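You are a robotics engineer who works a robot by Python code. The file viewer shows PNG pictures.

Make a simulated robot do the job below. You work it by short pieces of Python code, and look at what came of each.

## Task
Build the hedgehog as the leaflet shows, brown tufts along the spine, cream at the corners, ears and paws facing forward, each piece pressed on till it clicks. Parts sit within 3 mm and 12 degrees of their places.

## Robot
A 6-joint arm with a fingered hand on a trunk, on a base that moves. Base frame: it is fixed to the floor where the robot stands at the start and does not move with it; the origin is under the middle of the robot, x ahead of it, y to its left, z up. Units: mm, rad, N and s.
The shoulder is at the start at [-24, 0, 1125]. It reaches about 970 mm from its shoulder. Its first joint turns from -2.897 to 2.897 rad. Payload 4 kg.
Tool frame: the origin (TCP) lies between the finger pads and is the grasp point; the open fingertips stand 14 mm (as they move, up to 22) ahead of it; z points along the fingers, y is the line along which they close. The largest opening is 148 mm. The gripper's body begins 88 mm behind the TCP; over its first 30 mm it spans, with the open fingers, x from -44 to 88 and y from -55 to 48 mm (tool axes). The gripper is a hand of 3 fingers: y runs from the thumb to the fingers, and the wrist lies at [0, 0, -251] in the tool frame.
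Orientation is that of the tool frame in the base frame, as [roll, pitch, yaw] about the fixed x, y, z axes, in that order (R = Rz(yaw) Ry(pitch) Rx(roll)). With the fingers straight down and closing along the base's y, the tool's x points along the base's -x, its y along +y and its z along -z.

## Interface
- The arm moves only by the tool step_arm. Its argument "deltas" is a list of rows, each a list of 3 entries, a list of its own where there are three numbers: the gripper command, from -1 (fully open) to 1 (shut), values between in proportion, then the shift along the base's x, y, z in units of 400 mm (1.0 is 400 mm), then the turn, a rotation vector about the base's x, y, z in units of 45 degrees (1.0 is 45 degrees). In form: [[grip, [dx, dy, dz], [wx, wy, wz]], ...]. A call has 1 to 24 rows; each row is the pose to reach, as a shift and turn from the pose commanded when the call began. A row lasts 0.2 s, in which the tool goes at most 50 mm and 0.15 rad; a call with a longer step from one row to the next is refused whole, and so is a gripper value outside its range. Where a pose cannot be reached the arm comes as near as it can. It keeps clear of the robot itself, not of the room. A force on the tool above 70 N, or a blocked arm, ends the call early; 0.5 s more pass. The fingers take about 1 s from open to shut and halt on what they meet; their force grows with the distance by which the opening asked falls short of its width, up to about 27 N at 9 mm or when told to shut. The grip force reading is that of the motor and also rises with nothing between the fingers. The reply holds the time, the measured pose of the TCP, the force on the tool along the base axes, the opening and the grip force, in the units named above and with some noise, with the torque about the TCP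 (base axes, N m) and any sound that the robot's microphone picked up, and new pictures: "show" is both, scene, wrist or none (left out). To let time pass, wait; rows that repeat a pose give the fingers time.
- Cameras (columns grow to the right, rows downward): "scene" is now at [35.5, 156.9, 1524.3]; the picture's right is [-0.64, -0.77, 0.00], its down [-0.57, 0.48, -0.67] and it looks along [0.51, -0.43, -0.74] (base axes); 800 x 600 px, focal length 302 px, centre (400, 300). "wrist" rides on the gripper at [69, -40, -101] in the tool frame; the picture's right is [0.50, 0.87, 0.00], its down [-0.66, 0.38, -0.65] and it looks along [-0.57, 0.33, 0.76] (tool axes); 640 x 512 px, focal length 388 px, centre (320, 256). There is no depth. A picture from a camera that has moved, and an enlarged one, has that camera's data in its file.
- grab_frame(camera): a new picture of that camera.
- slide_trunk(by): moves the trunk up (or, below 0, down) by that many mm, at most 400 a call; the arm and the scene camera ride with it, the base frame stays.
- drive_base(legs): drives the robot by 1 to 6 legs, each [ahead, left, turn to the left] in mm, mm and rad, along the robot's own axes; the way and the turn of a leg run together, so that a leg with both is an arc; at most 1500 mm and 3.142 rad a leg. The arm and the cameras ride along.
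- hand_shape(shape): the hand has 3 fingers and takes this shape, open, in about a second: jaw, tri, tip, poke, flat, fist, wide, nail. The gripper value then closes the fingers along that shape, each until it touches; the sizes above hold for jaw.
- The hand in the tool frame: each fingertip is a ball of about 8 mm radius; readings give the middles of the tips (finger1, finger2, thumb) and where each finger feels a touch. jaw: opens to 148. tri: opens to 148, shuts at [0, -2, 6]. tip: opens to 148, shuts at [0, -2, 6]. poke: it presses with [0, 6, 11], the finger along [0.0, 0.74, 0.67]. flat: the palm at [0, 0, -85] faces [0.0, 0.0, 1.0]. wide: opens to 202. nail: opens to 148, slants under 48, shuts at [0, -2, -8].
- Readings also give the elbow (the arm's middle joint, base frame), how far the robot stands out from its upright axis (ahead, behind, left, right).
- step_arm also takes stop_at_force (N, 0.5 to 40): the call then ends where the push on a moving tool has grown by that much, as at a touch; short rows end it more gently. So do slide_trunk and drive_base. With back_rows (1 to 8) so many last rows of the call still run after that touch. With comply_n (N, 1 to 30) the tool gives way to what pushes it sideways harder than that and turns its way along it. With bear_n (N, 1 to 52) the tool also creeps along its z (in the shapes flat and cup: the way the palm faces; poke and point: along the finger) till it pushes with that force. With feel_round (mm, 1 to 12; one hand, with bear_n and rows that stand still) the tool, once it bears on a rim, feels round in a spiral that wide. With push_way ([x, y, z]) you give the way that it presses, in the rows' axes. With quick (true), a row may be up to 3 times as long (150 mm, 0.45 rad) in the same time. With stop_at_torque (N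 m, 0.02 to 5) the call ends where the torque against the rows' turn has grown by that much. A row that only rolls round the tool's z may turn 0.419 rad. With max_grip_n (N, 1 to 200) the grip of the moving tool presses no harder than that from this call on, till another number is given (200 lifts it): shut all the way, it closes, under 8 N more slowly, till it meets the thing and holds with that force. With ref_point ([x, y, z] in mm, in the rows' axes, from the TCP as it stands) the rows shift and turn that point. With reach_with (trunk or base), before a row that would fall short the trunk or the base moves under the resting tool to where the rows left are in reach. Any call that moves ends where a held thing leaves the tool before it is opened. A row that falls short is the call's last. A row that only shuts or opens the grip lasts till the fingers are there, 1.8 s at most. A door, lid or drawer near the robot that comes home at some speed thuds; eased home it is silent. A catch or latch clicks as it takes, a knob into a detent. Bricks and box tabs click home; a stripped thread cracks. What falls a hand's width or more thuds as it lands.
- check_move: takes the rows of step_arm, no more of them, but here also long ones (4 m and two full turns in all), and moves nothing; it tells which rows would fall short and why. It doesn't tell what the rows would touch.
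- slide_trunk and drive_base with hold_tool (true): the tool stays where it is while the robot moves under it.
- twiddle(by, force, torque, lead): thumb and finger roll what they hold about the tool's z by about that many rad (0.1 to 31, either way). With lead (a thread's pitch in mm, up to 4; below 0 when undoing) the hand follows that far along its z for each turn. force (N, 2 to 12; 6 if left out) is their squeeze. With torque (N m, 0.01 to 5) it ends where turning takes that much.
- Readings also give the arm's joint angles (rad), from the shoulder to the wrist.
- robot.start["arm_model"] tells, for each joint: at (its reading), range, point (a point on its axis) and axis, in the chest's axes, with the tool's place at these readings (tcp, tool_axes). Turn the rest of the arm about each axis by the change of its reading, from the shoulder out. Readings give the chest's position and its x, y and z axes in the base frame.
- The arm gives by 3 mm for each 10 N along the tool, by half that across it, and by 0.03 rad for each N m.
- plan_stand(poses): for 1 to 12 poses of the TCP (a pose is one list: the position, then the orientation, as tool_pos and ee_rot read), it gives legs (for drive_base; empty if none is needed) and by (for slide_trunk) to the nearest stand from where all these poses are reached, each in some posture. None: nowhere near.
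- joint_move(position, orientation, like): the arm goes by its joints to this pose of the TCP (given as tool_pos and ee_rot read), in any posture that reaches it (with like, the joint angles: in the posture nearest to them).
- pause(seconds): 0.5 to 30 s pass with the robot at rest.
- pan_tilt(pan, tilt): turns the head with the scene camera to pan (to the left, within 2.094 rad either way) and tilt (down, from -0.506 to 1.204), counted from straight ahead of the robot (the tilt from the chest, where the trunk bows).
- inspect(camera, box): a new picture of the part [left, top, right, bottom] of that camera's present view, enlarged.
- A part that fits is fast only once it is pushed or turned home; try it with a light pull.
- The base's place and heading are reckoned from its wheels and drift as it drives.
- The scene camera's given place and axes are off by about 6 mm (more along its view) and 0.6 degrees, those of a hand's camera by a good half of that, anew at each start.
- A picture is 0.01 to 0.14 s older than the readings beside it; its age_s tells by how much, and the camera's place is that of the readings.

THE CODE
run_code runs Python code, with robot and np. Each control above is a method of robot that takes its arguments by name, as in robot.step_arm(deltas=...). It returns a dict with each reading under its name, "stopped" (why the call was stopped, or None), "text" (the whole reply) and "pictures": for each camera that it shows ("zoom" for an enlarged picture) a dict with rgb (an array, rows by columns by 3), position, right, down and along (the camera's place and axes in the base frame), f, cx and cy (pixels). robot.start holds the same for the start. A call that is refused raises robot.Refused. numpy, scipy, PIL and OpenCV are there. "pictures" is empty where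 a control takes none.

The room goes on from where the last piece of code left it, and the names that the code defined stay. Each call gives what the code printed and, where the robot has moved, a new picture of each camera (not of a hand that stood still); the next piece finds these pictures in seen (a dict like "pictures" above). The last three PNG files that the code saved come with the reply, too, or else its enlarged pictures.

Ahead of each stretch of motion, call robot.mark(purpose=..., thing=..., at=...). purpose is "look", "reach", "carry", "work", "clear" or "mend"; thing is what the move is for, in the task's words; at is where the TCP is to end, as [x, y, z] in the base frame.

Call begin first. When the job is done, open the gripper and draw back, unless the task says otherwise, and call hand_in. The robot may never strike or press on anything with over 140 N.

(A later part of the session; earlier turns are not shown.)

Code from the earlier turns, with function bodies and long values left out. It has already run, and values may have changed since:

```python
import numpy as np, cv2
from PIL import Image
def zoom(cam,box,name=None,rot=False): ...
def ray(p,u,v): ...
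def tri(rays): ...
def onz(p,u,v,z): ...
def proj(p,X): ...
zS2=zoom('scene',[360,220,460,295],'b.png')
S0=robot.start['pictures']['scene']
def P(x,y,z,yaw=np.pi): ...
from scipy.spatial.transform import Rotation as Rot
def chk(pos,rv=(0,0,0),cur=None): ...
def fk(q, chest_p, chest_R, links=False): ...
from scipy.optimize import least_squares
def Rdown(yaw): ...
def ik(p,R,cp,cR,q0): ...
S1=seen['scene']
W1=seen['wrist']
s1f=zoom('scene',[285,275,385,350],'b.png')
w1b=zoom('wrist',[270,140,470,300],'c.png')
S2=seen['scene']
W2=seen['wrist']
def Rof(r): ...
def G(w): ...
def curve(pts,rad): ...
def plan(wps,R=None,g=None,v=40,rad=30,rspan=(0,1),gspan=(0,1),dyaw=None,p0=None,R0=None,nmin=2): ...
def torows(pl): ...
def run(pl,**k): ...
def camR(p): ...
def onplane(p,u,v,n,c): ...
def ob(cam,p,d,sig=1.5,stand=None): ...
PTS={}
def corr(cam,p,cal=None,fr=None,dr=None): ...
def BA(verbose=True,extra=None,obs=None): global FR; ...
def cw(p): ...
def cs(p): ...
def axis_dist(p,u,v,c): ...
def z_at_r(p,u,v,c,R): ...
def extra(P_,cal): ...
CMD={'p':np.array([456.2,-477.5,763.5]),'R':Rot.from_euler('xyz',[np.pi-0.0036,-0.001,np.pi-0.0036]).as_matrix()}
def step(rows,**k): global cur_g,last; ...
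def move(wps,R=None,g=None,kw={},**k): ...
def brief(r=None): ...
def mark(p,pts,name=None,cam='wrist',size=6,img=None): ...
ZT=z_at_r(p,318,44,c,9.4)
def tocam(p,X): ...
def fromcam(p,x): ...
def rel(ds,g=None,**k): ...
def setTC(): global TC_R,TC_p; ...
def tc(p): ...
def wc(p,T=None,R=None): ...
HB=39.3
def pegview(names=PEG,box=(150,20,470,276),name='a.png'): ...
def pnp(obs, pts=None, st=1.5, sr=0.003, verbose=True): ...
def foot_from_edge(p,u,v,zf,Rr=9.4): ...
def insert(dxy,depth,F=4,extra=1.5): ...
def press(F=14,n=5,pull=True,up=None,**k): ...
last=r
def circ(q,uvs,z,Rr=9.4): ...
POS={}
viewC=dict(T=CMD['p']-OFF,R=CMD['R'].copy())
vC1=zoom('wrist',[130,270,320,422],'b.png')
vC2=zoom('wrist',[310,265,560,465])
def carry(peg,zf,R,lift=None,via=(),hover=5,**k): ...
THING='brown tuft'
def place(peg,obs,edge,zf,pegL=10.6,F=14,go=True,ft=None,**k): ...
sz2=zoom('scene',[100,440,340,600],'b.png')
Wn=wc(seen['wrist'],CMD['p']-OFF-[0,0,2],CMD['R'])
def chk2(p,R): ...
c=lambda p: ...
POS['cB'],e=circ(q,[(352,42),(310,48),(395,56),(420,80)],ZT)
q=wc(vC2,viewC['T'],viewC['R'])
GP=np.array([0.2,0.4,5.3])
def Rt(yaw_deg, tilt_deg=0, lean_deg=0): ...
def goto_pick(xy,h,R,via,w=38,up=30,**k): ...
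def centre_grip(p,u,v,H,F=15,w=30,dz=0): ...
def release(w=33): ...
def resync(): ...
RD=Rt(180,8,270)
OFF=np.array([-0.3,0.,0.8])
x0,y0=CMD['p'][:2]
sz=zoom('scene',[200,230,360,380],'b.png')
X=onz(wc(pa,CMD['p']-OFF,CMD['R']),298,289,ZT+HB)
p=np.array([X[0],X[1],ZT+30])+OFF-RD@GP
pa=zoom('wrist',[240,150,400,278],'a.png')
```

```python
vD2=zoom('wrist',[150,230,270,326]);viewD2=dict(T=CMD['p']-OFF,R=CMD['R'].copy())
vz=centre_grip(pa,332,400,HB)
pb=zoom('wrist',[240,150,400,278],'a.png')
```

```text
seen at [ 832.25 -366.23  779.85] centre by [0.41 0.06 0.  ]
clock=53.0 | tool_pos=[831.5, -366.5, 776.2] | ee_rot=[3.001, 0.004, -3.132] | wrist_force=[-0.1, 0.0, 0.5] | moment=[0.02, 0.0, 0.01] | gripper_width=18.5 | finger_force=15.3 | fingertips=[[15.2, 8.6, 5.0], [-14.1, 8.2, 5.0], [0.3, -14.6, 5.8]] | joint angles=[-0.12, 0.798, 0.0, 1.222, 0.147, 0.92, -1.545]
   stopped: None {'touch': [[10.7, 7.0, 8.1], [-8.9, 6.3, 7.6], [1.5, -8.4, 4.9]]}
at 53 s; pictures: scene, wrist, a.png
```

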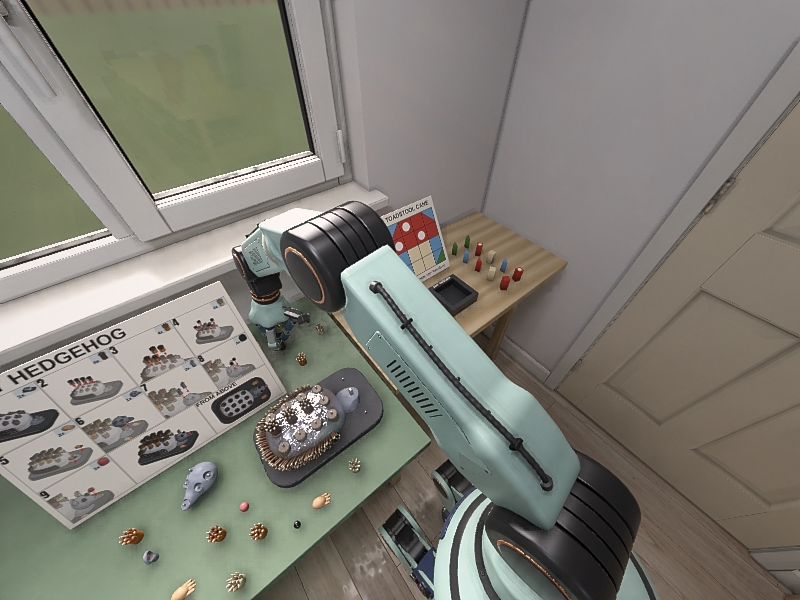

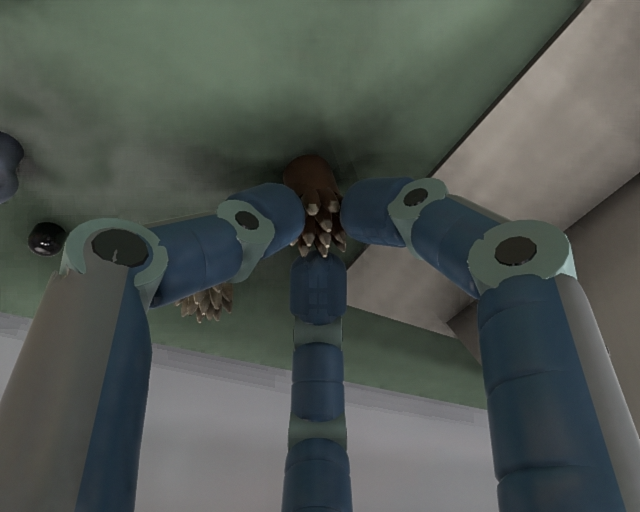

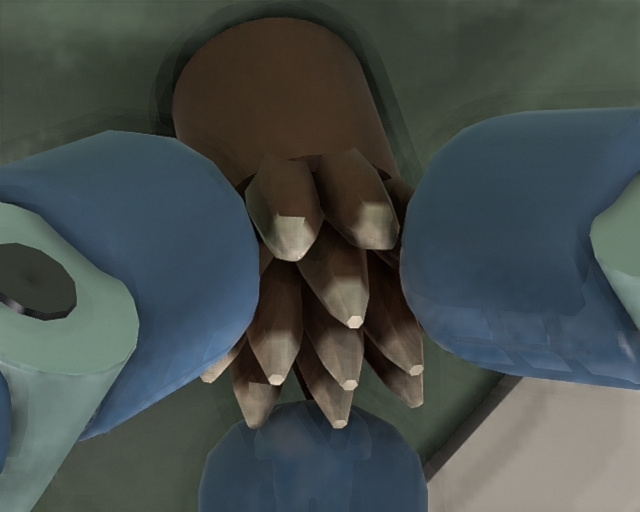

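```python
def fit_tuft(p,ctr,inner,rim,H,zf0,R=None,side=(),sz=1.0,verbose=True,Rb=9.4):
    # pose in the tool frame. rim: pixels on the foot's outline; side: pixels on the base's side outline
    q=tc(p);R=CMD['R'] if R is None else R
    a0=R.T@np.array([0,0,1.]);f0=GP-a0*(zf0-5.3)
    def frame(x):
        a=a0+np.array([x[3],x[4],0]);a/=np.linalg.norm(a);e1=np.cross(a,[0,1,0]);e1/=np.linalg.norm(e1);return x[:3],a,e1,np.cross(a,e1)
    def f(x):
        ft,a,e1,e2=frame(x);out=list(proj(q,ft+a*H)-ctr)
        pts=np.array([proj(q,ft+a*(H-1.1)+5.8*(np.cos(x[5]+k*np.pi/2)*e1+np.sin(x[5]+k*np.pi/2)*e2)) for k in range(4)])
        for uv in inner: out+=list(pts[np.argmin(np.linalg.norm(pts-uv,axis=1))]-uv)
        sc=q['f']/150
        for uv in rim:
            o,d=ray(q,*uv);X=o+d*((ft-o)@a)/(d@a);out.append((np.linalg.norm(X-ft)-Rb)*sc*0.7)
        for uv in side:
            o,d=ray(q,*uv);n=np.cross(d,a);n/=np.linalg.norm(n);out.append((abs((ft-o)@n)-Rb)*sc*0.7)
        out.append(((ft-f0)@a0)/sz*1.5)
        return np.array(out)
    best=min((least_squares(f,np.r_[f0,0,0,ph],x_scale=[1,1,1,.03,.03,.1]) for ph in (0,.4,.8,1.2)),key=lambda s:s.cost)
    ft,a,_,_=frame(best.x);aw=R@a
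    if verbose: print('foot(tool)',ft,'expected',f0,'axis world',aw,'tilt deg',round(np.degrees(np.arccos(aw[2])),1),'rms',round(np.sqrt((best.fun**2).mean()),2))
    return ft,a
print('before');fit_tuft(pa,(332,400),[(336,336),(259,390),(399,389),(322,439)],[(284,45),(240,54),(335,57),(205,85),(370,95)],HB,vz,side=[(189,150),(193,200),(386,140),(398,190)])
print('after');ft,ax=fit_tuft(pb,(350,385),[(355,321),(276,380),(416,370),(340,424)],[(270,16),(225,27),(315,27),(190,60),(350,60)],HB,vz,side=[(176,135),(370,100),(392,160)])
```

```text
before
foot(tool) [-0.2  -3.87 34.73] expected [ 0.2  -3.76 34.9 ] axis world [-0.01 -0.    1.  ] tilt deg 0.4 rms 0.78
after
foot(tool) [ 1.94 -6.86 33.99] expected [ 0.2  -3.76 34.9 ] axis world [-0.01  0.09  1.  ] tilt deg 5.0 rms 0.95
at 53 s; pictures: none, as the robot has not moved
```

```python
def upright(R,a):
    aw=R@a;ax=np.cross(aw,[0,0,1]);s=np.linalg.norm(ax)
    return (Rot.from_rotvec(ax/s*np.arcsin(s)).as_matrix() if s>1e-9 else np.eye(3))@R
def carry(peg,ft,R,wps,hover=5,over=12,**k):
    P_=PTS[peg]+OFF-R@ft;P_[2]+=hover
    robot.mark(purpose='carry',thing=THING,at=[float(x) for x in P_-[0,0,15]])
    r=move(list(wps)+[P_+[0,0,over],P_],R,**k);brief();return r
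OFF=np.array([-0.3,0.,1.2])
RP=upright(CMD['R'],ax);x0,y0=CMD['p'][:2]
r=carry('M3',ft,RP,[[x0,y0-3,825],[800,-410,865],[690,-410,897]],over=17,rad=[25,40,50,12],rspan=(0.3,0.8))
pa=pegview(box=(200,0,520,256));pc=zoom('wrist',[230,140,400,276],'c.png')
```

```text
clock=54.6 | tool_pos=[792.8, -404.3, 862.6] | ee_rot=[2.995, 0.006, -3.135] | wrist_force=[0.8, 0.4, 0.5] | moment=[0.02, 0.05, 0.0] | gripper_width=2.6 | finger_force=0.0 | fingertips=[[8.7, 4.7, 5.7], [-8.4, 4.6, 5.6], [0.3, -9.6, 5.9]] | joint angles=[-0.066, 0.559, 0.0, 1.419, 0.164, 0.965, -1.602]
   stopped: stopped in row 6: the held thing left the tool; the commanded pose is now the measured one {'stopped in row 6': 'the held thing left the tool; the commanded pose is now the measured one'}
at 55 s; pictures: scene, wrist, a.png, c.png
```

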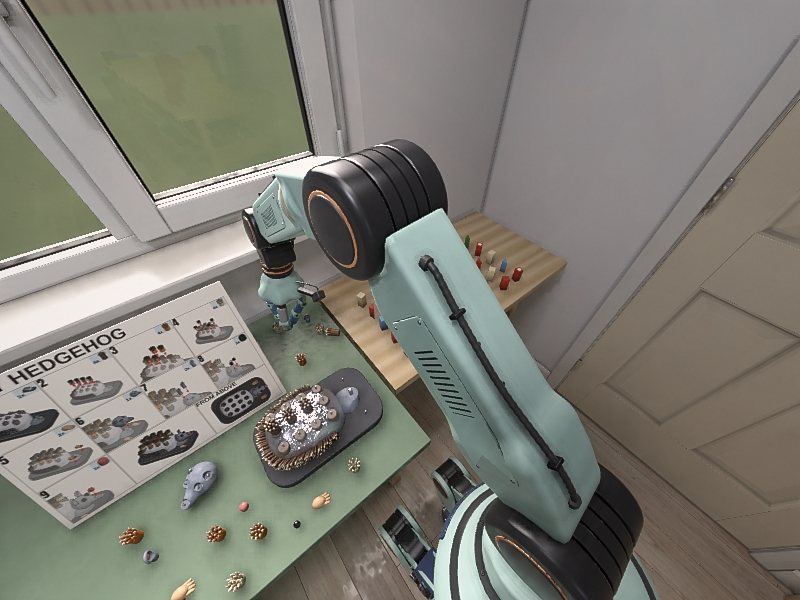

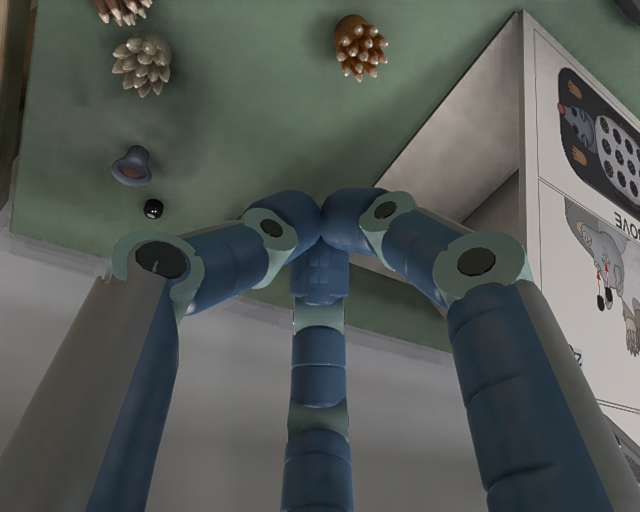

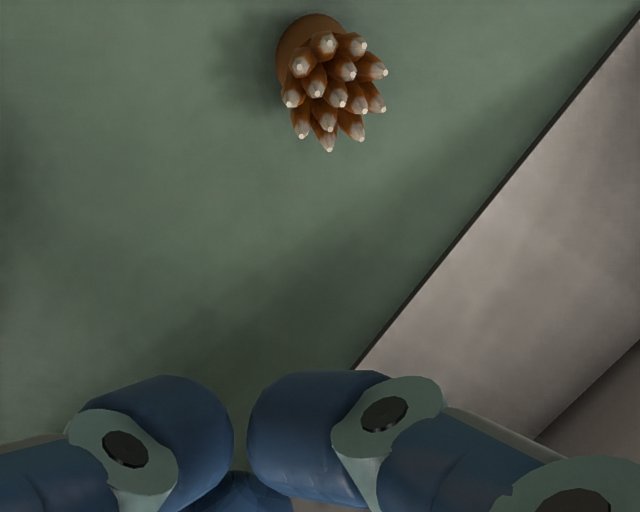

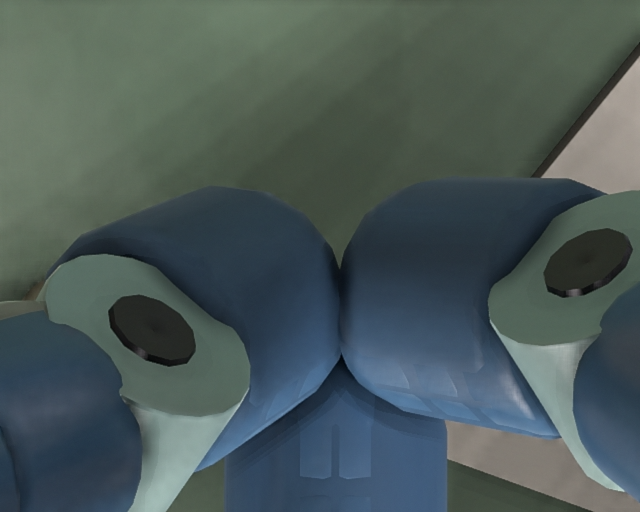

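```python
sz=zoom('scene',[285,300,365,360],'a.png')
wz=zoom('wrist',[60,0,220,128],'b.png')
import time;time.sleep(1.5)
sz2=zoom('scene',[285,300,365,360],'c.png')
```

```text
at 55 s; pictures: a.png, b.png, c.png
```

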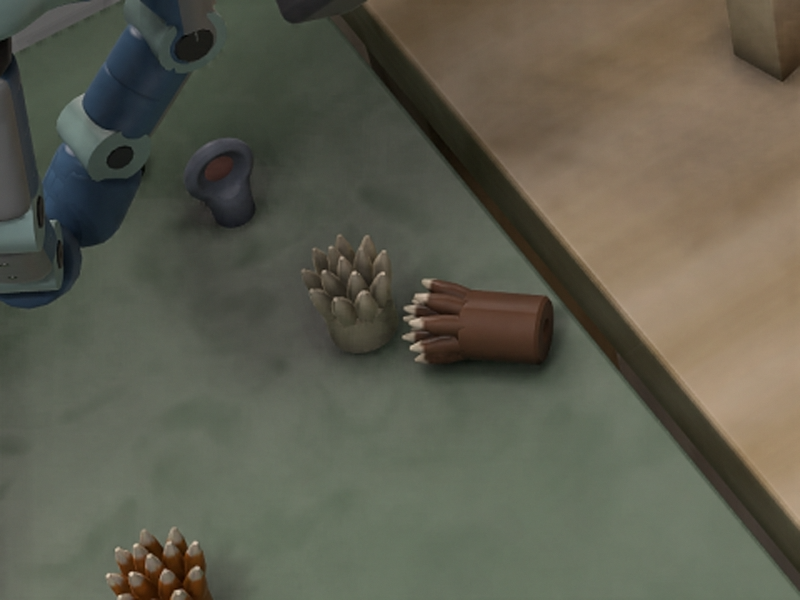

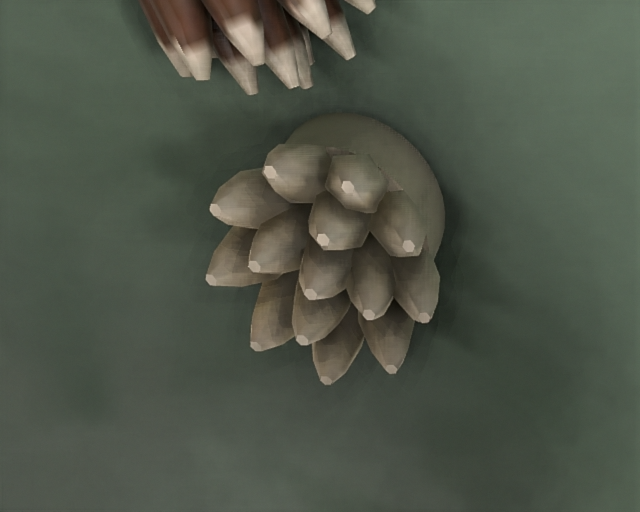

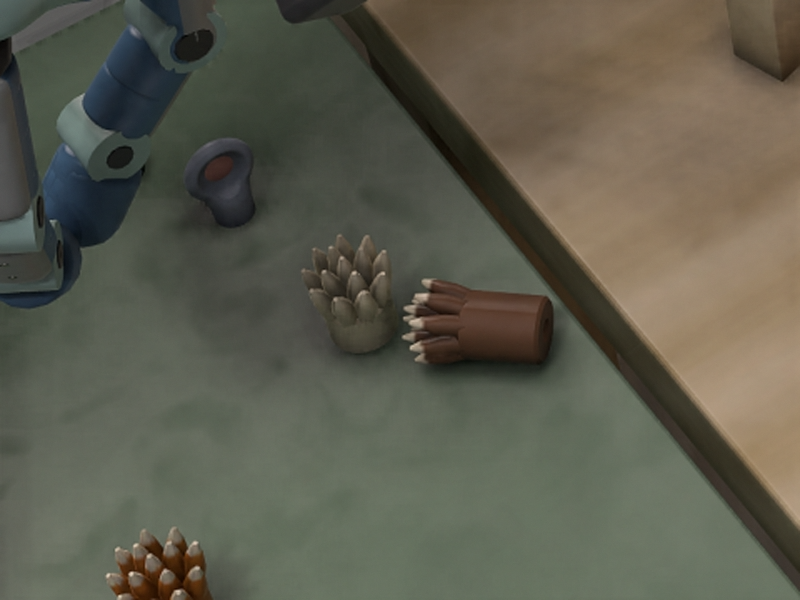

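```python
CMD['p']=np.array(last['tool_pos']);CMD['R']=Rof(last)
qW=wc(wz,CMD['p']-OFF,CMD['R'])
qS=corr('scene',sz2)
HC=31.3
print('cream B top: wrist',onz(qW,310,294,ZT+HC),'scene',onz(qS,343,258,ZT+HC),'was',POS['cB'], 'foot scene',circ(qS,[(362,353),(340,346),(385,344),(330,330),(393,328)],ZT))
print('ear2 foot scene',circ(qS,[(235,227),(218,221),(252,218)],ZT,6.3))
print('foot centre',onz(qS,546,328,ZT+9.4),'junction',onz(qS,465,325,ZT+10.2),'tip',onz(qS,404,318,ZT+11))
print('sides',onz(qS,545,295,ZT+9.4+6.),onz(qS,538,363,ZT+9.4-6),onz(qS,470,290,ZT+16),onz(qS,462,360,ZT+4))
print('tip wrist',onz(qW,292,86,ZT+11),onz(qW,251,93,ZT+11),onz(qW,350,56,ZT+11),onz(qW,200,78,ZT+11))
print('green edge',onz(qS,620,370,ZT),onz(qS,380,80,ZT),onz(qS,800,590,ZT))
# wooden table corner from several scene views
Sn=seen['scene']
print('wood near-left corner',tri([ray(c(S1),440,338) if 0 else ray(c(Sn),397,390),ray(c(zS2),745,466)]))
print('wood far-left corner',tri([ray(c(s1f),432,38),ray(cw(W1),118,319),ray(cw(W2),88,377)]))
print('wood edge on z',[onz(qS,*uv,ZT+h)[:2] for uv in [(635,345),(400,50)] for h in (0,20,40)])
z_=zoom('scene',[310,315,350,345],'a.png');szL=z_
```

```text
cream B top: wrist [ 807.54 -475.68  771.85] scene [ 807.21 -474.43  771.85] was [ 805.6  -474.97] foot scene (array([ 807.84, -474.17]), array([ 0.3 , -0.5 ,  0.35, -0.19, -0.79]))
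ear2 foot scene (array([ 868.22, -466.92]), array([ 0.23, -0.18, -0.19]))
foot centre [ 767.05 -510.42  749.95] junction [ 781.82 -493.54  750.75] tip [ 794.21 -481.62  751.55]
sides [ 772.53 -514.61  755.95] [ 762.6  -503.96  743.95] [ 786.98 -499.41  756.55] [ 776.62 -488.2   744.55]
tip wrist [ 795.3  -484.31  751.55] [ 798.1  -487.99  751.55] [ 789.37 -479.59  751.55] [ 799.18 -492.99  751.55]
green edge [ 748.3  -521.06  740.55] [ 885.05 -524.42  740.55] [ 658.58 -518.42  740.55]
wood near-left corner (array([ 535.28, -525.55,  747.26]), [0.19224777470587343, 0.19224777470601873])
wood far-left corner (array([ 961.39, -538.12,  739.28]), [3.57952157779139, 2.894173613622475, 0.9515359022265945])
wood edge on z [array([ 752.79, -528.98]), array([ 738.93, -522.91]), array([ 725.07, -516.83]), array([ 891.75, -535.27]), array([ 873.85, -529.02]), array([ 855.95, -522.76])]
at 55 s; pictures: a.png
```

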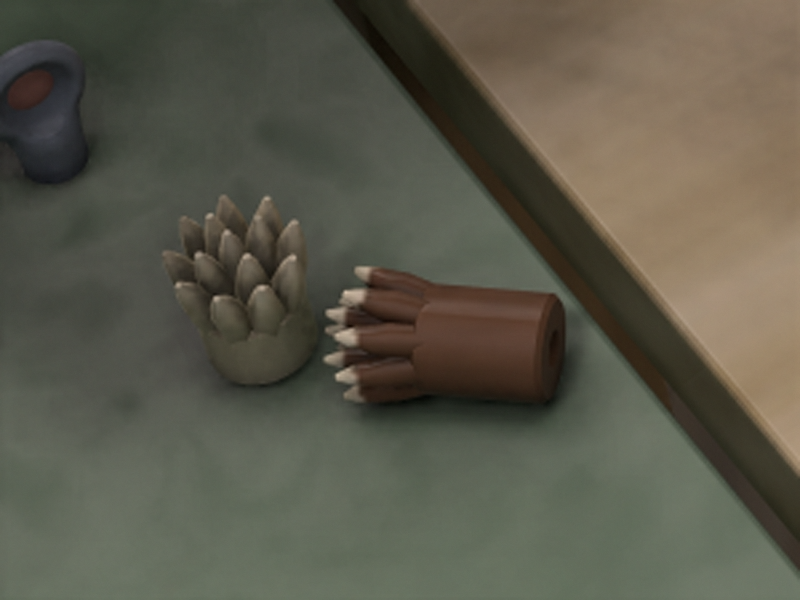

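```python
PP=np.array([0,10.,5.5])
Ft=np.array([767.,-510.4]);sa=47.5
sv=np.array([np.cos(np.radians(sa)),np.sin(np.radians(sa))])
Pn=np.r_[Ft+16*sv,ZT+10.1]
R1=Rt(sa+90,25,sa)
p=Pn+OFF-R1@PP
print(p,chk2(p,R1))
CP=np.array(last['chest position']);CR=np.array(last['chest axes']).T
def segdist(a,b,c_,d_):
    t=np.linspace(0,1,60)[:,None];A=a+(b-a)*t;B=c_+(d_-c_)*t
    return np.linalg.norm(A[:,None]-B[None],axis=2).min()
LE=(np.array([705,-319.,742]),np.array([837.5,-325,1015]))
def armcheck(p,R):
    q,e=ik(np.array(p,float),R,CP,CR,last['joint angles']);L=fk(q,CP,CR,True)
    print('q',q,'err',round(e,1),'wrist',L[5],'forearm-leaflet',round(segdist(L[4],L[5],*LE)),'hand-leaflet',round(segdist(L[5],L[7],*LE)))
armcheck(p,R1);armcheck(p+[0,0,30],R1)
R2=Rt(25+90,48,25);p2=np.array([692,-472,ZT+10.1])+OFF-R2@PP;armcheck(p2,R2)
R3=Rt(180,42,270);p3=PTS['M3']+[0,0,22]-R3@PP;armcheck(p3,R3)
robot.mark(purpose='mend',thing='fallen brown tuft',at=[float(x) for x in p])
r=move([p+[-5,-3,75],p+[0,0,30]],R1,G(42),v=28,rad=30,rspan=(0,.85));brief()
pa=zoom('wrist',[200,90,440,282],'a.png');sz=zoom('scene',[285,290,385,365],'b.png')
```

```text
[ 772.96 -503.57  761.06] every row is in reach
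q [-0.08  0.89  0.    1.15 -0.32  1.26 -0.59] err 0.0 wrist [ 844.5  -425.47  988.3 ] forearm-leaflet 102 hand-leaflet 102
q [-0.08  0.84  0.    1.15 -0.32  1.3  -0.61] err 0.0 wrist [ 844.49 -425.47 1018.3 ] forearm-leaflet 101 hand-leaflet 101
q [-0.12  1.05  0.    1.   -0.25  1.72 -0.23] err 0.0 wrist [ 858.17 -394.38  930.76] forearm-leaflet 76 hand-leaflet 90
q [ 0.19  0.3   0.    2.21  1.02  0.93 -2.6 ] err 0.0 wrist [ 585.29 -550.58 1043.81] forearm-leaflet 330 hand-leaflet 170
clock=57.6 | tool_pos=[771.1, -503.6, 790.9] | ee_rot=[-2.707, 0.004, 2.399] | wrist_force=[-0.5, -0.3, 0.1] | moment=[-0.01, -0.03, -0.04] | gripper_width=42.7 | finger_force=0.0 | fingertips=[[25.3, 14.2, 5.0], [-24.9, 13.9, 5.2], [-0.2, -28.6, 5.9]] | joint angles=[-0.084, 0.833, 0.0, 1.168, -0.316, 1.295, -0.599]
at 58 s; pictures: scene, wrist, a.png, b.png
```

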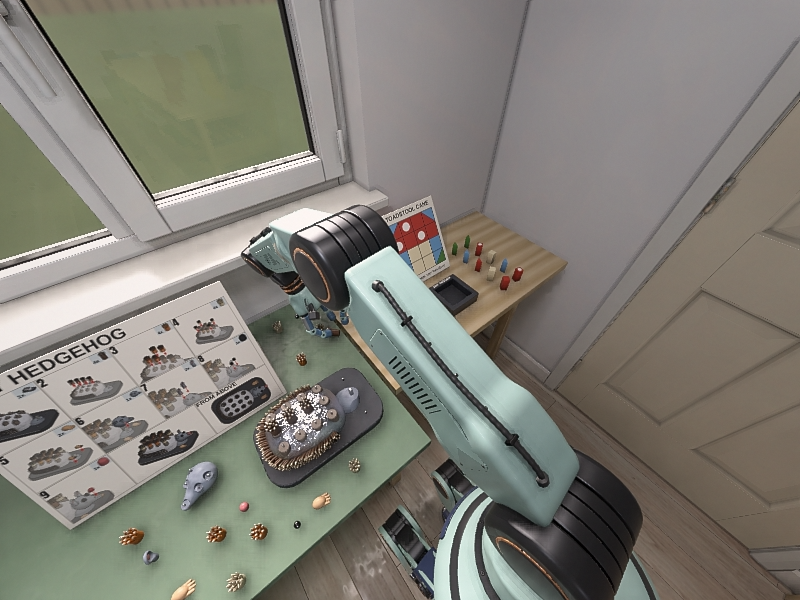

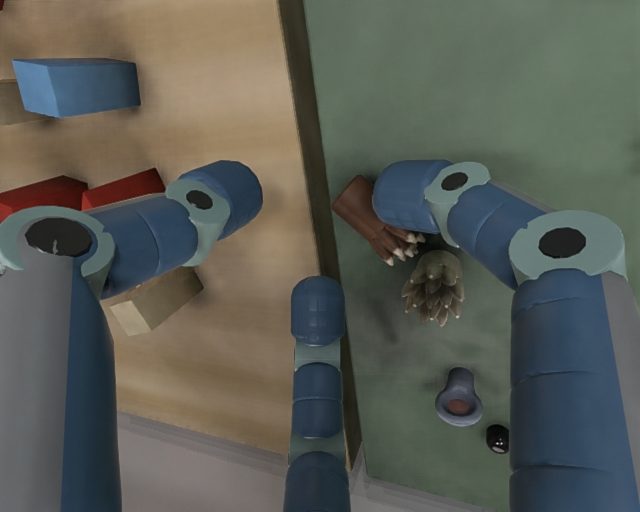

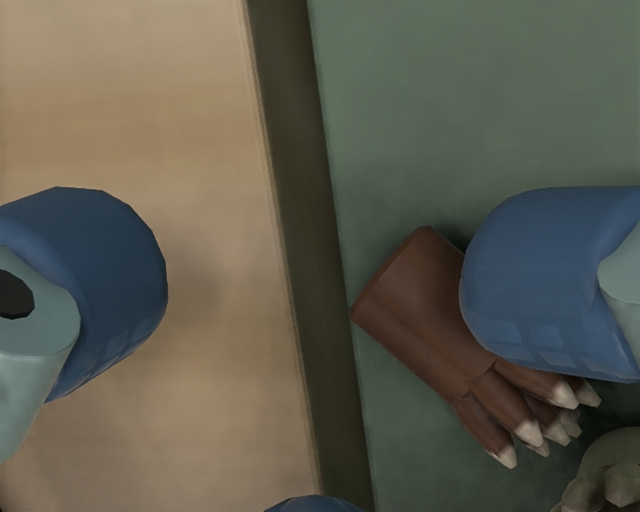

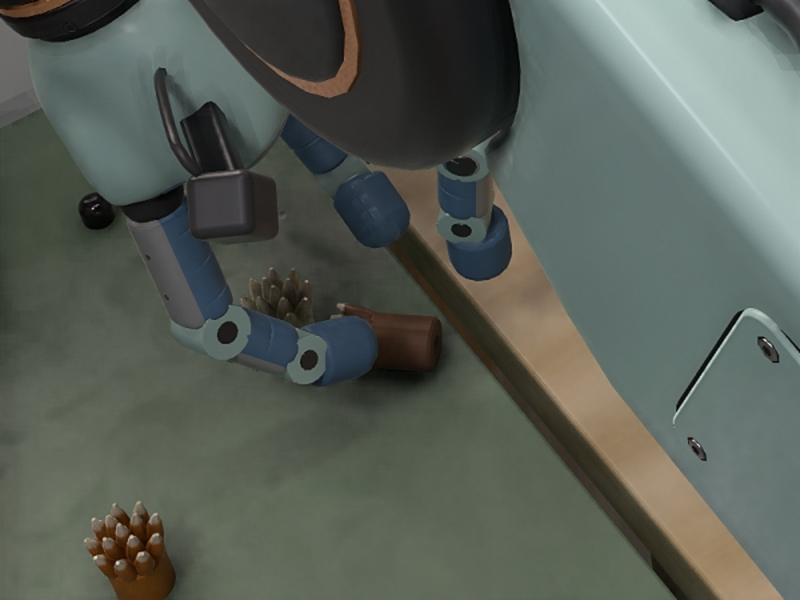

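```python
def fit_lying(views,x0,slope=2.6):
    def geo(x):
        a=np.array([np.cos(x[2])*np.cos(np.radians(slope)),np.sin(x[2])*np.cos(np.radians(slope)),np.sin(np.radians(slope))])
        return np.array([x[0],x[1],ZT+9.4]),a
    def f(x):
        ft,a=geo(x);out=[]
        e1=np.cross(a,[0,0,1]);e1/=np.linalg.norm(e1);e2=np.cross(a,e1);th=np.linspace(0,2*np.pi,361)[:,None]
        ring=ft+a*0.4+9.1*(np.cos(th)*e1+np.sin(th)*e2)
        for q,side,rim in views:
            for uv in side:
                o,d=ray(q,*uv);n=np.cross(d,a);n/=np.linalg.norm(n);out.append(abs((ft-o)@n)-9.4)
            for uv in rim:
                o,d=ray(q,*uv);out.append(np.linalg.norm(np.cross(ring-o,d),axis=1).min())
        return np.array(out)
    s=least_squares(f,x0,x_scale=[1,1,.03],diff_step=1e-4);print('foot',s.x[:2],'dir',np.degrees(s.x[2]),'res',s.fun);return s.x
for nm,T,R in [('cmd',CMD['p']-OFF,CMD['R']),('meas',np.array(last['tool_pos'])-[0,0,.5],Rof(last))]:
    q=wc(pa,T,R)
    x=fit_lying([(q,[(356,323),(400,359),(450,401),(436,229),(464,251)],[(353,307),(376,272),(400,245),(420,228)])],[767,-510,.83])
    print(nm,'B top',onz(wc(seen['wrist'],T,R),433,308,ZT+HC),'ear foot',circ(wc(seen['wrist'],T,R),[(461,367),(451,372),(471,372)],ZT,6.3)[0])
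x=fit_lying([(corr('scene',szL),[(440,284),(545,292),(430,396),(540,403)],[(565,320),(563,365),(557,392),(561,299)])],[767,-510,.83])
print(CMD['p'],last['tool_pos'])
```

```text
foot [ 766.98 -508.07] dir 46.08334809847011 res [ 0.21 -0.   -0.12 -0.1   0.1   0.58  0.76  0.48  0.66]
cmd B top [ 808.74 -470.64  771.85] ear foot [ 868.77 -463.21]
foot [ 765.15 -508.34] dir 45.9674098643646 res [ 0.23  0.02 -0.1  -0.06  0.14  0.59  0.75  0.48  0.66]
meas B top [ 807.1  -470.82  771.85] ear foot [ 867.58 -463.46]
foot [ 766.03 -510.39] dir 47.031091401347936 res [0.33 0.18 0.21 0.13 0.07 0.1  0.15 0.18]
[ 772.96 -503.57  791.06] [771.1, -503.6, 790.9]
at 58 s; pictures: none, as the robot has not moved
```

```python
pB=zoom('wrist',[385,240,505,336],'b.png');viewE=dict(T=np.array(last['tool_pos'])-[0,0,.5],R=Rof(last),Tc=CMD['p']-OFF,Rc=CMD['R'].copy())
sa=46.5;sv=np.array([np.cos(np.radians(sa)),np.sin(np.radians(sa))])
Pn=np.r_[np.array([766.8,-508.8])+15.5*sv,ZT+10.1]
R1=Rt(sa+90,25,sa);p=Pn+OFF-R1@PP
r=move([p+[0,0,7]],R1,G(37),v=14)
Rk=CMD['R'].copy();xy=CMD['p'][:2].copy()
r=rel([[0,0,-z] for z in np.arange(1.5,12.1,1.5)],stop_at_force=2.5);brief()
CMD['R']=Rk;CMD['p'][:2]=xy
tips=np.array(r['tool_pos'])+np.array(r['fingertips'])@Rof(r).T;print(tips,'table by touch',tips[:2,2].min()-8)
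pa=zoom('wrist',[240,130,440,290],'a.png')
```

```text
clock=60.4 | tool_pos=[770.5, -501.6, 756.1] | ee_rot=[-2.702, 0.004, 2.385] | wrist_force=[-0.8, -0.4, -0.4] | moment=[0.02, 0.0, 0.04] | gripper_width=36.7 | finger_force=0.0 | fingertips=[[21.6, 12.6, 6.0], [-22.3, 13.8, 6.0], [-0.1, -27.1, 5.9]] | joint angles=[-0.084, 0.895, 0.0, 1.152, -0.318, 1.258, -0.571]
[[ 760.9  -480.37  745.22]
 [ 793.57 -509.71  744.89]
 [ 752.   -521.31  762.29]] table by touch 736.8868614459975
at 60 s; pictures: scene, wrist, b.png, a.png
```

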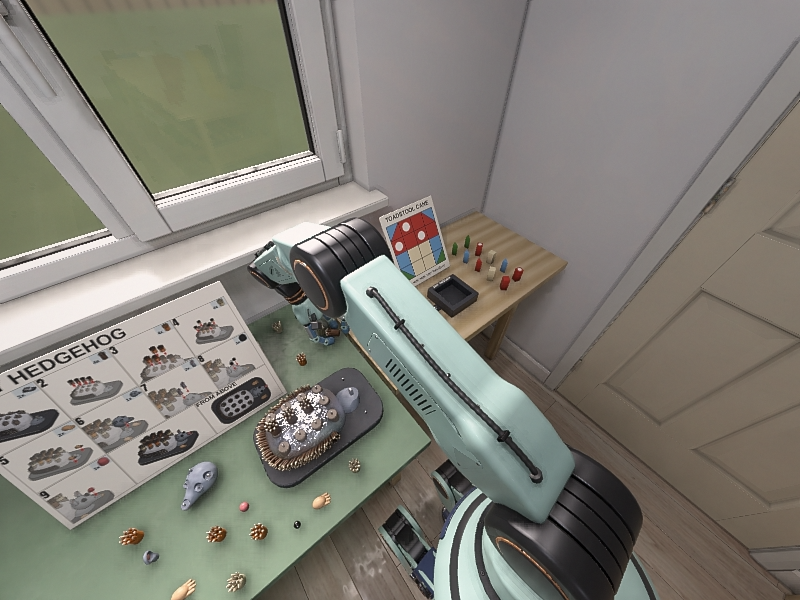

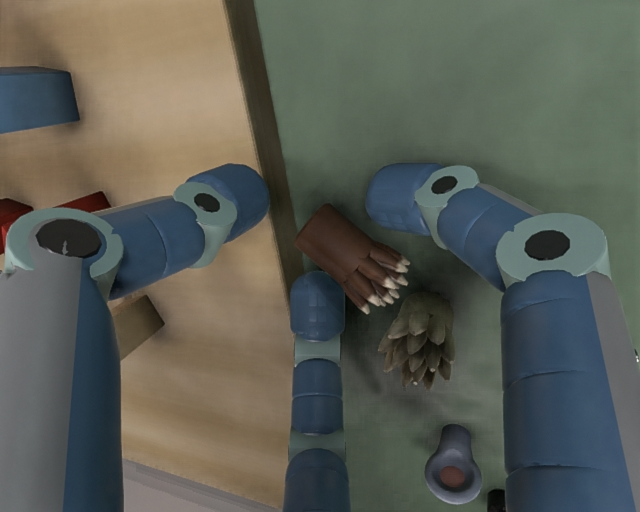

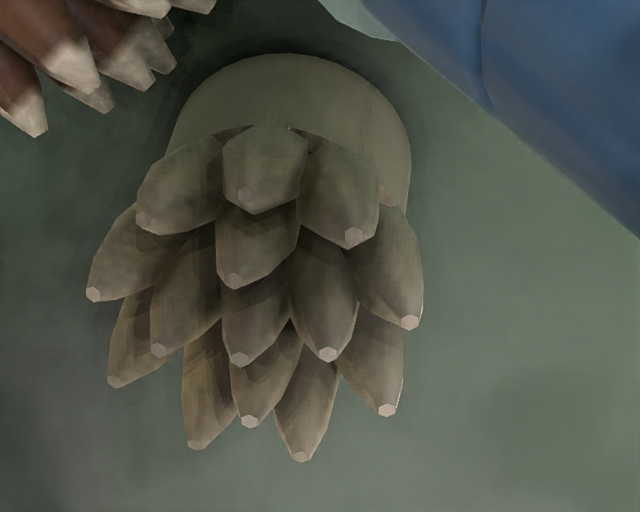

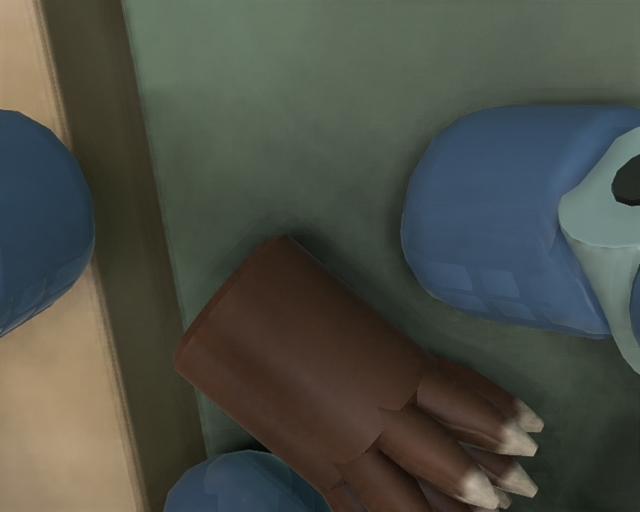

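```python
r=rel([[0,0,-z] for z in np.arange(1,7.1,1)],stop_at_force=2.0);brief()
CMD['R']=Rk;CMD['p'][:2]=xy
tips=np.array(r['tool_pos'])+np.array(r['fingertips'])@Rof(r).T;print(tips,'table by touch',tips[:2,2].min()-8)
pa=zoom('wrist',[260,170,460,330],'a.png');pB2=zoom('wrist',[355,290,495,402],'b.png')
```

```text
clock=61.6 | tool_pos=[770.2, -501.3, 755.6] | ee_rot=[-2.705, 0.005, 2.384] | wrist_force=[0.3, -0.6, 0.3] | moment=[-0.01, -0.01, 0.01] | gripper_width=38.0 | finger_force=0.1 | fingertips=[[23.3, 13.2, 6.2], [-22.3, 13.8, 6.0], [-0.1, -27.1, 5.9]] | joint angles=[-0.084, 0.897, 0.0, 1.15, -0.318, 1.257, -0.571]
   stopped: stopped in row 4: the force on the tool changed by as much as was asked; the commanded pose now lies on the row's line, as far along as the tool got {'touch': [[18.4, 17.8, 14.3], None, None], 'stopped in row 4': "the force on the tool changed by as much as was asked; the commanded pose now lies on the row's line, as far along as the tool got"}
[[ 759.73 -478.54  744.28]
 [ 793.29 -509.42  744.44]
 [ 751.66 -521.    761.71]] table by touch 736.2835391614465
at 62 s; pictures: scene, wrist, a.png, b.png
```

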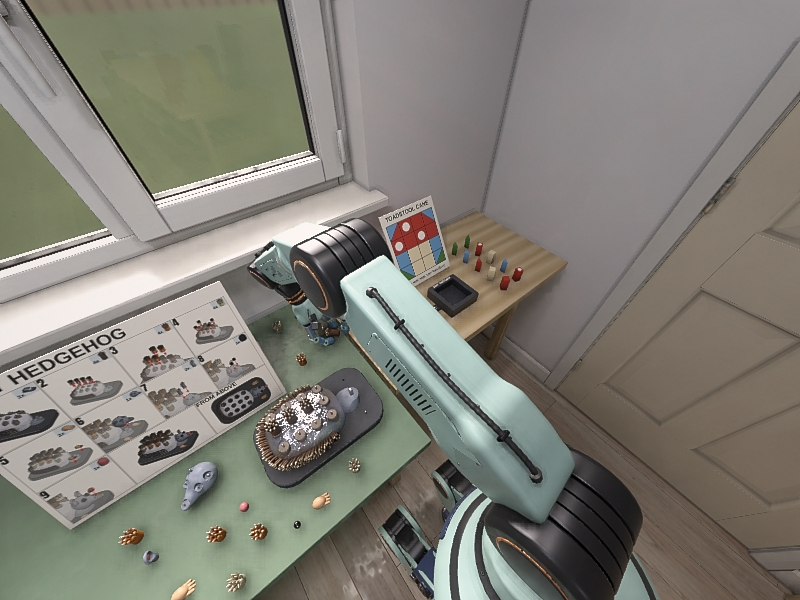

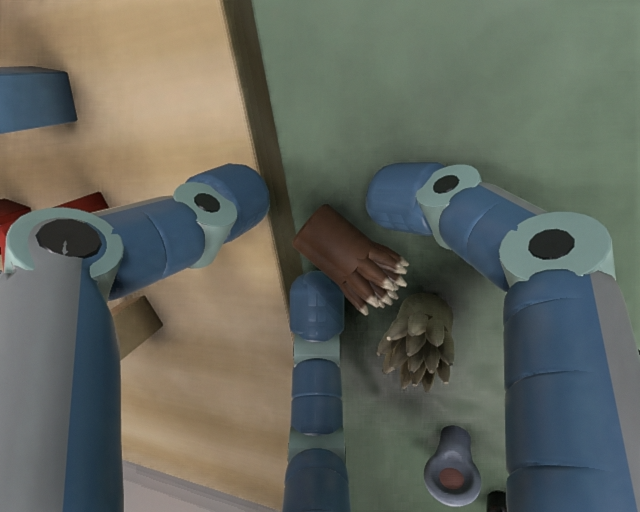

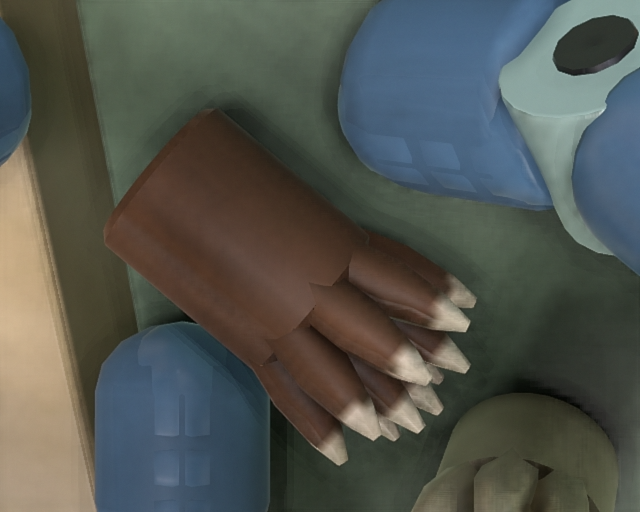

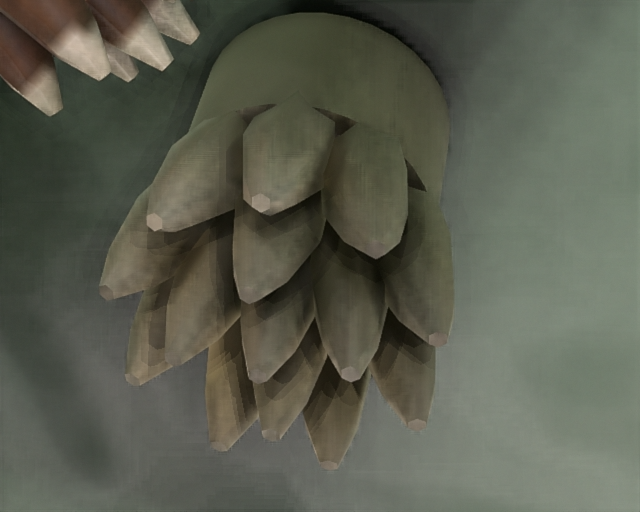

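```python
DZ=5.0
TC_p=TC_p+[0,0,DZ];ZT-=DZ
for k in PTS: PTS[k]=PTS[k]-[0,0,DZ]
OFF=np.array([0.,0.,0.5])
print('ZT',ZT,'TC',TC_p)
Tm=np.array(last['tool_pos']);Rm=Rof(last)
print('B top now',onz(wc(pB2,Tm-[0,0,.3],Rm),258,374,ZT+HC),'before',onz(wc(pB,viewE['T'],viewE['R']),239,359,ZT+HC))
print(tri([ray(wc(pB2,Tm-[0,0,.3],Rm),258,374),ray(wc(pB,viewE['T'],viewE['R']),239,359),ray(wc(vC1,viewC['T'],viewC['R']),312,283),ray(wc(wz,np.array([792.8,-404.3,862.]),Rot.from_euler('xyz',[2.995,0.006,-3.135]).as_matrix()),310,294)]))
q=wc(pa,Tm-[0,0,.3],Rm)
x=fit_lying([(q,[(108,248),(180,309),(255,369),(225,114),(300,178),(362,228)],[(105,232),(135,187),(170,146),(203,114)])],[767,-510,.83])
pin=Tm+Rm@PP;a=np.array([np.cos(x[2]),np.sin(x[2])]);n=np.array([-a[1],a[0]])
print('pinch along',(pin[:2]-x[:2])@a,'lateral',(pin[:2]-x[:2])@n,'height',pin[2]-ZT)
```

```text
ZT 735.553820968929 TC [ 69.98 -39.19 -96.08]
B top now [ 805.95 -472.53  766.85] before [ 805.78 -473.61  766.85]
(array([ 808.24, -474.13,  764.42]), [0.952369182406656, 0.7218804238294043, 0.38231660821743935, 1.1674357343132895])
foot [ 765.23 -508.31] dir 46.55295525437507 res [ 0.17  0.22 -0.01  0.23  0.04  0.12  0.11  0.03  0.09  0.05]
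pinch along 15.244780142414406 lateral 1.1755105686061165 height 10.833664703488353
at 62 s; pictures: none, as the robot has not moved
```

```python
d=-1.0*n
r=step([[G(29),[float(d[0]/400),float(d[1]/400),0],[0,0,0]],[G(24),[float(d[0]/400),float(d[1]/400),0],[0,0,0]],[G(20.5),[float(d[0]/400),float(d[1]/400),0],[0,0,0]]],max_grip_n=12);brief()
pa=zoom('wrist',[260,170,460,330],'a.png')
```

```text
clock=63.0 | tool_pos=[770.9, -502.3, 755.4] | ee_rot=[-2.705, 0.005, 2.384] | wrist_force=[0.4, 0.2, 0.1] | moment=[0.0, 0.01, 0.05] | gripper_width=26.1 | finger_force=12.3 | fingertips=[[14.8, 7.2, 4.2], [-15.2, 7.1, 3.1], [0.7, -14.7, 2.9]] | joint angles=[-0.082, 0.897, 0.0, 1.15, -0.318, 1.257, -0.572]
   stopped: None {'mean force': [0.26, -0.8, 0.29], 'touch': [[9.0, 7.3, 4.8], [-8.9, 7.2, 3.4], [-0.6, -9.3, 4.2]]}
at 63 s; pictures: scene, wrist, a.png
```

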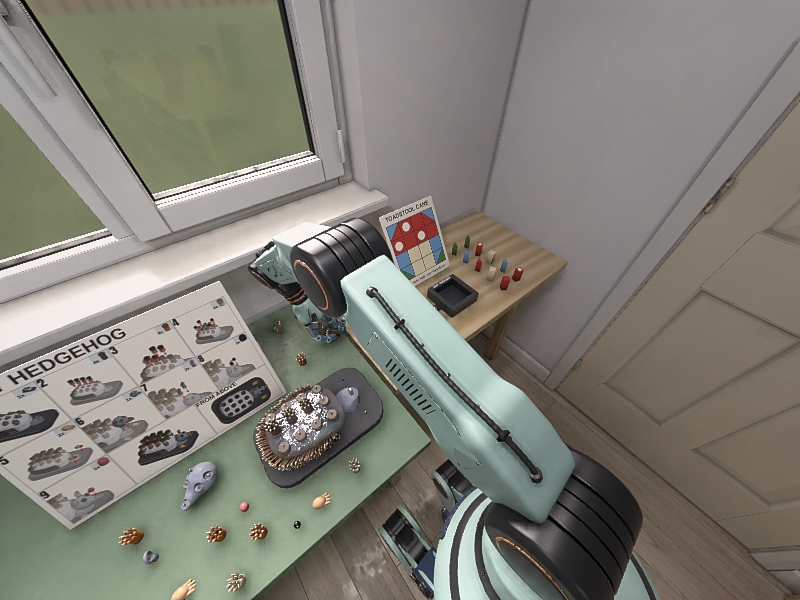

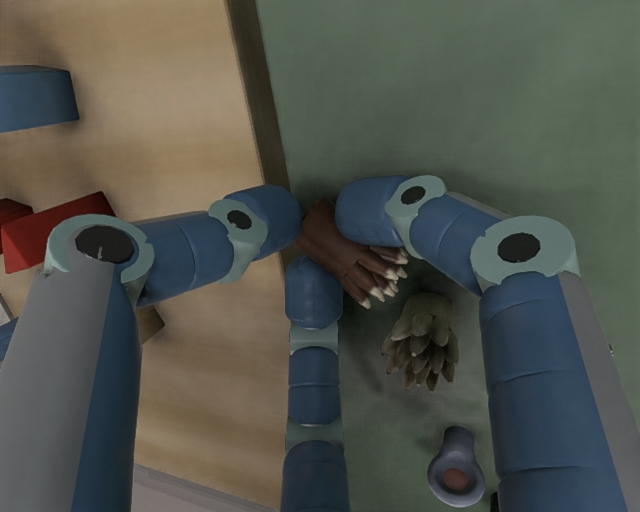

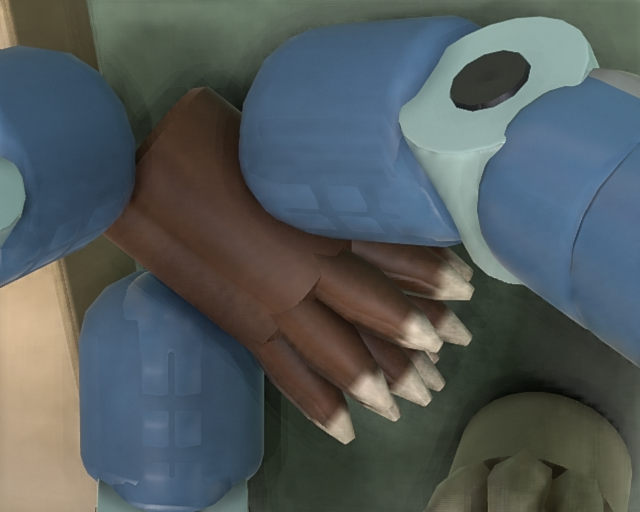

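```python
r=robot.pause(seconds=0.5);last=r;brief()
pa2=zoom('wrist',[260,170,460,330],'a.png');sz=zoom('scene',[300,305,360,350],'b.png')
```

```text
clock=63.5 | tool_pos=[770.9, -502.3, 755.4] | ee_rot=[-2.705, 0.005, 2.384] | wrist_force=[0.6, -0.4, 0.3] | moment=[0.05, -0.01, 0.0] | gripper_width=26.0 | finger_force=12.4 | fingertips=[[14.8, 7.2, 4.2], [-15.1, 6.5, 4.3], [0.7, -14.7, 2.9]] | joint angles=[-0.082, 0.897, 0.0, 1.15, -0.318, 1.257, -0.572]
   stopped: None {'mean force': [-0.2, -0.3, 0.13], 'touch': [[8.9, 7.5, 4.9], [-8.7, 6.8, 4.4], [0.0, -9.0, 4.4]]}
at 64 s; pictures: scene, wrist, a.png, b.png
```

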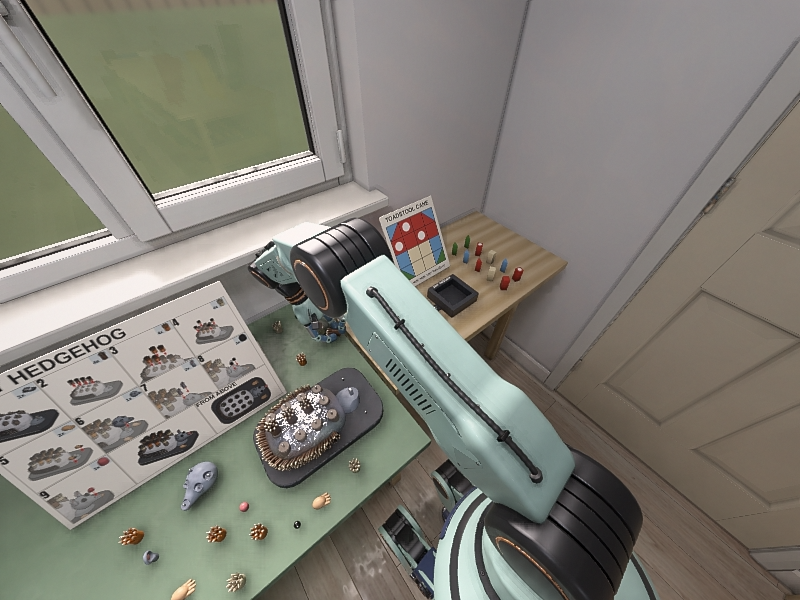

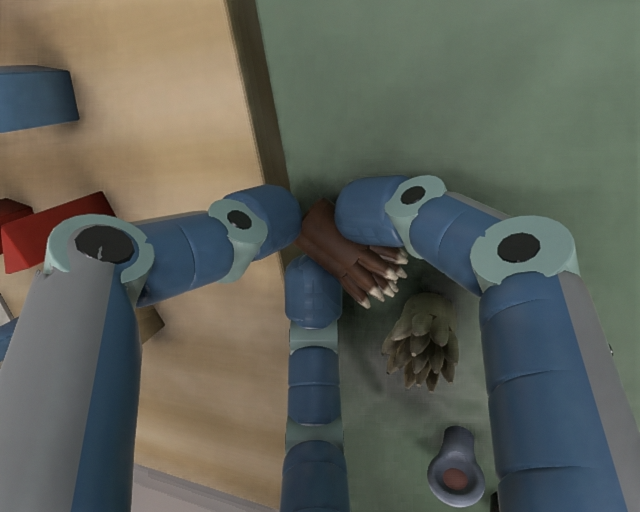

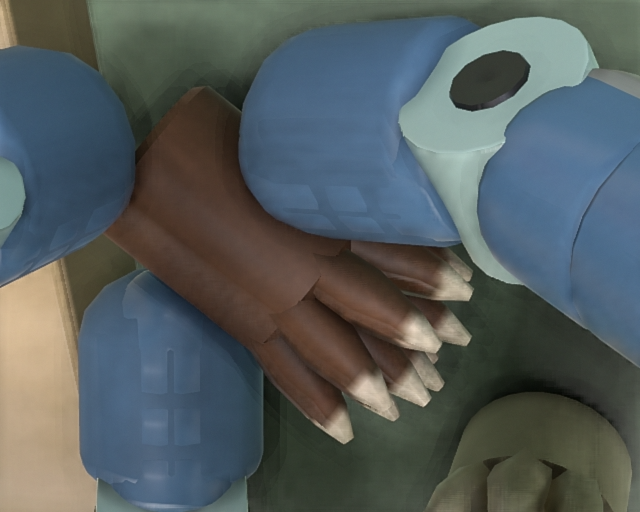

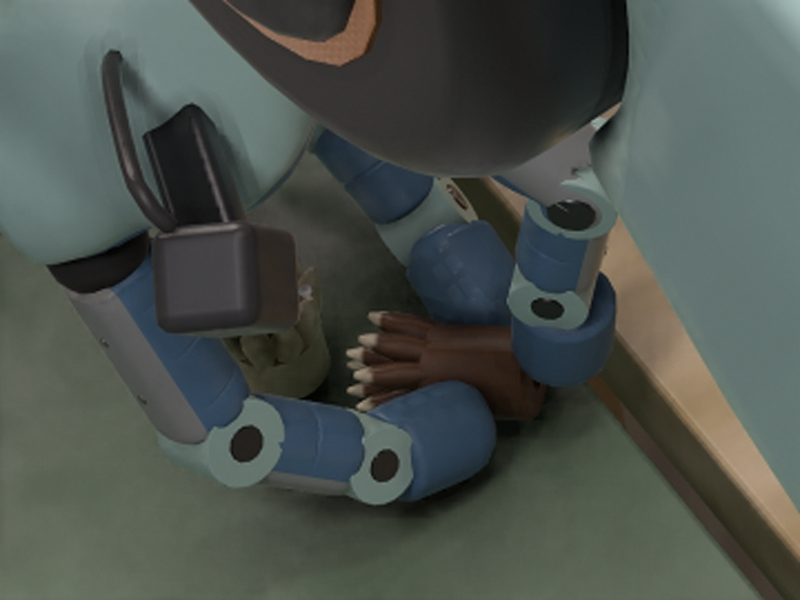

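```python
CMD['p'][2]=755.2
PP=np.array([0,7.2,4.0])
pin0=CMD['p']+CMD['R']@PP;print(pin0)
R1b=Rt(25+90,25,25)
pin1=np.array([690.,-473.,pin0[2]])
p1=pin1-R1b@PP
robot.mark(purpose='mend',thing='fallen brown tuft',at=[float(x) for x in p1])
p0=CMD['p'].copy()
r=move([p0+[0,0,3.5],p0+[-20,3,3.5],p1+[0,0,3.5],p1],R1b,v=16,rad=[2,15,2],rspan=(0.3,0.95));brief()
pa=zoom('wrist',[260,170,460,330],'a.png');sz=zoom('scene',[290,320,370,380],'b.png')
```

```text
[ 776.59 -499.63  748.53]
clock=65.8 | tool_pos=[683.8, -474.4, 754.1] | ee_rot=[-2.706, 0.005, 2.005] | wrist_force=[-0.1, 0.7, 0.5] | moment=[0.02, -0.02, -0.01] | gripper_width=24.6 | finger_force=12.2 | fingertips=[[14.8, 7.2, 4.2], [-15.1, 6.5, 4.3], [0.7, -14.7, 2.9]] | joint angles=[-0.084, 0.744, 0.0, 1.491, -0.178, 1.138, -0.234]
   stopped: None {'touch': [[9.4, 6.6, 4.4], [-8.7, 6.9, 4.9], [0.3, -9.1, 5.0]]}
at 66 s; pictures: scene, wrist, a.png, b.png
```

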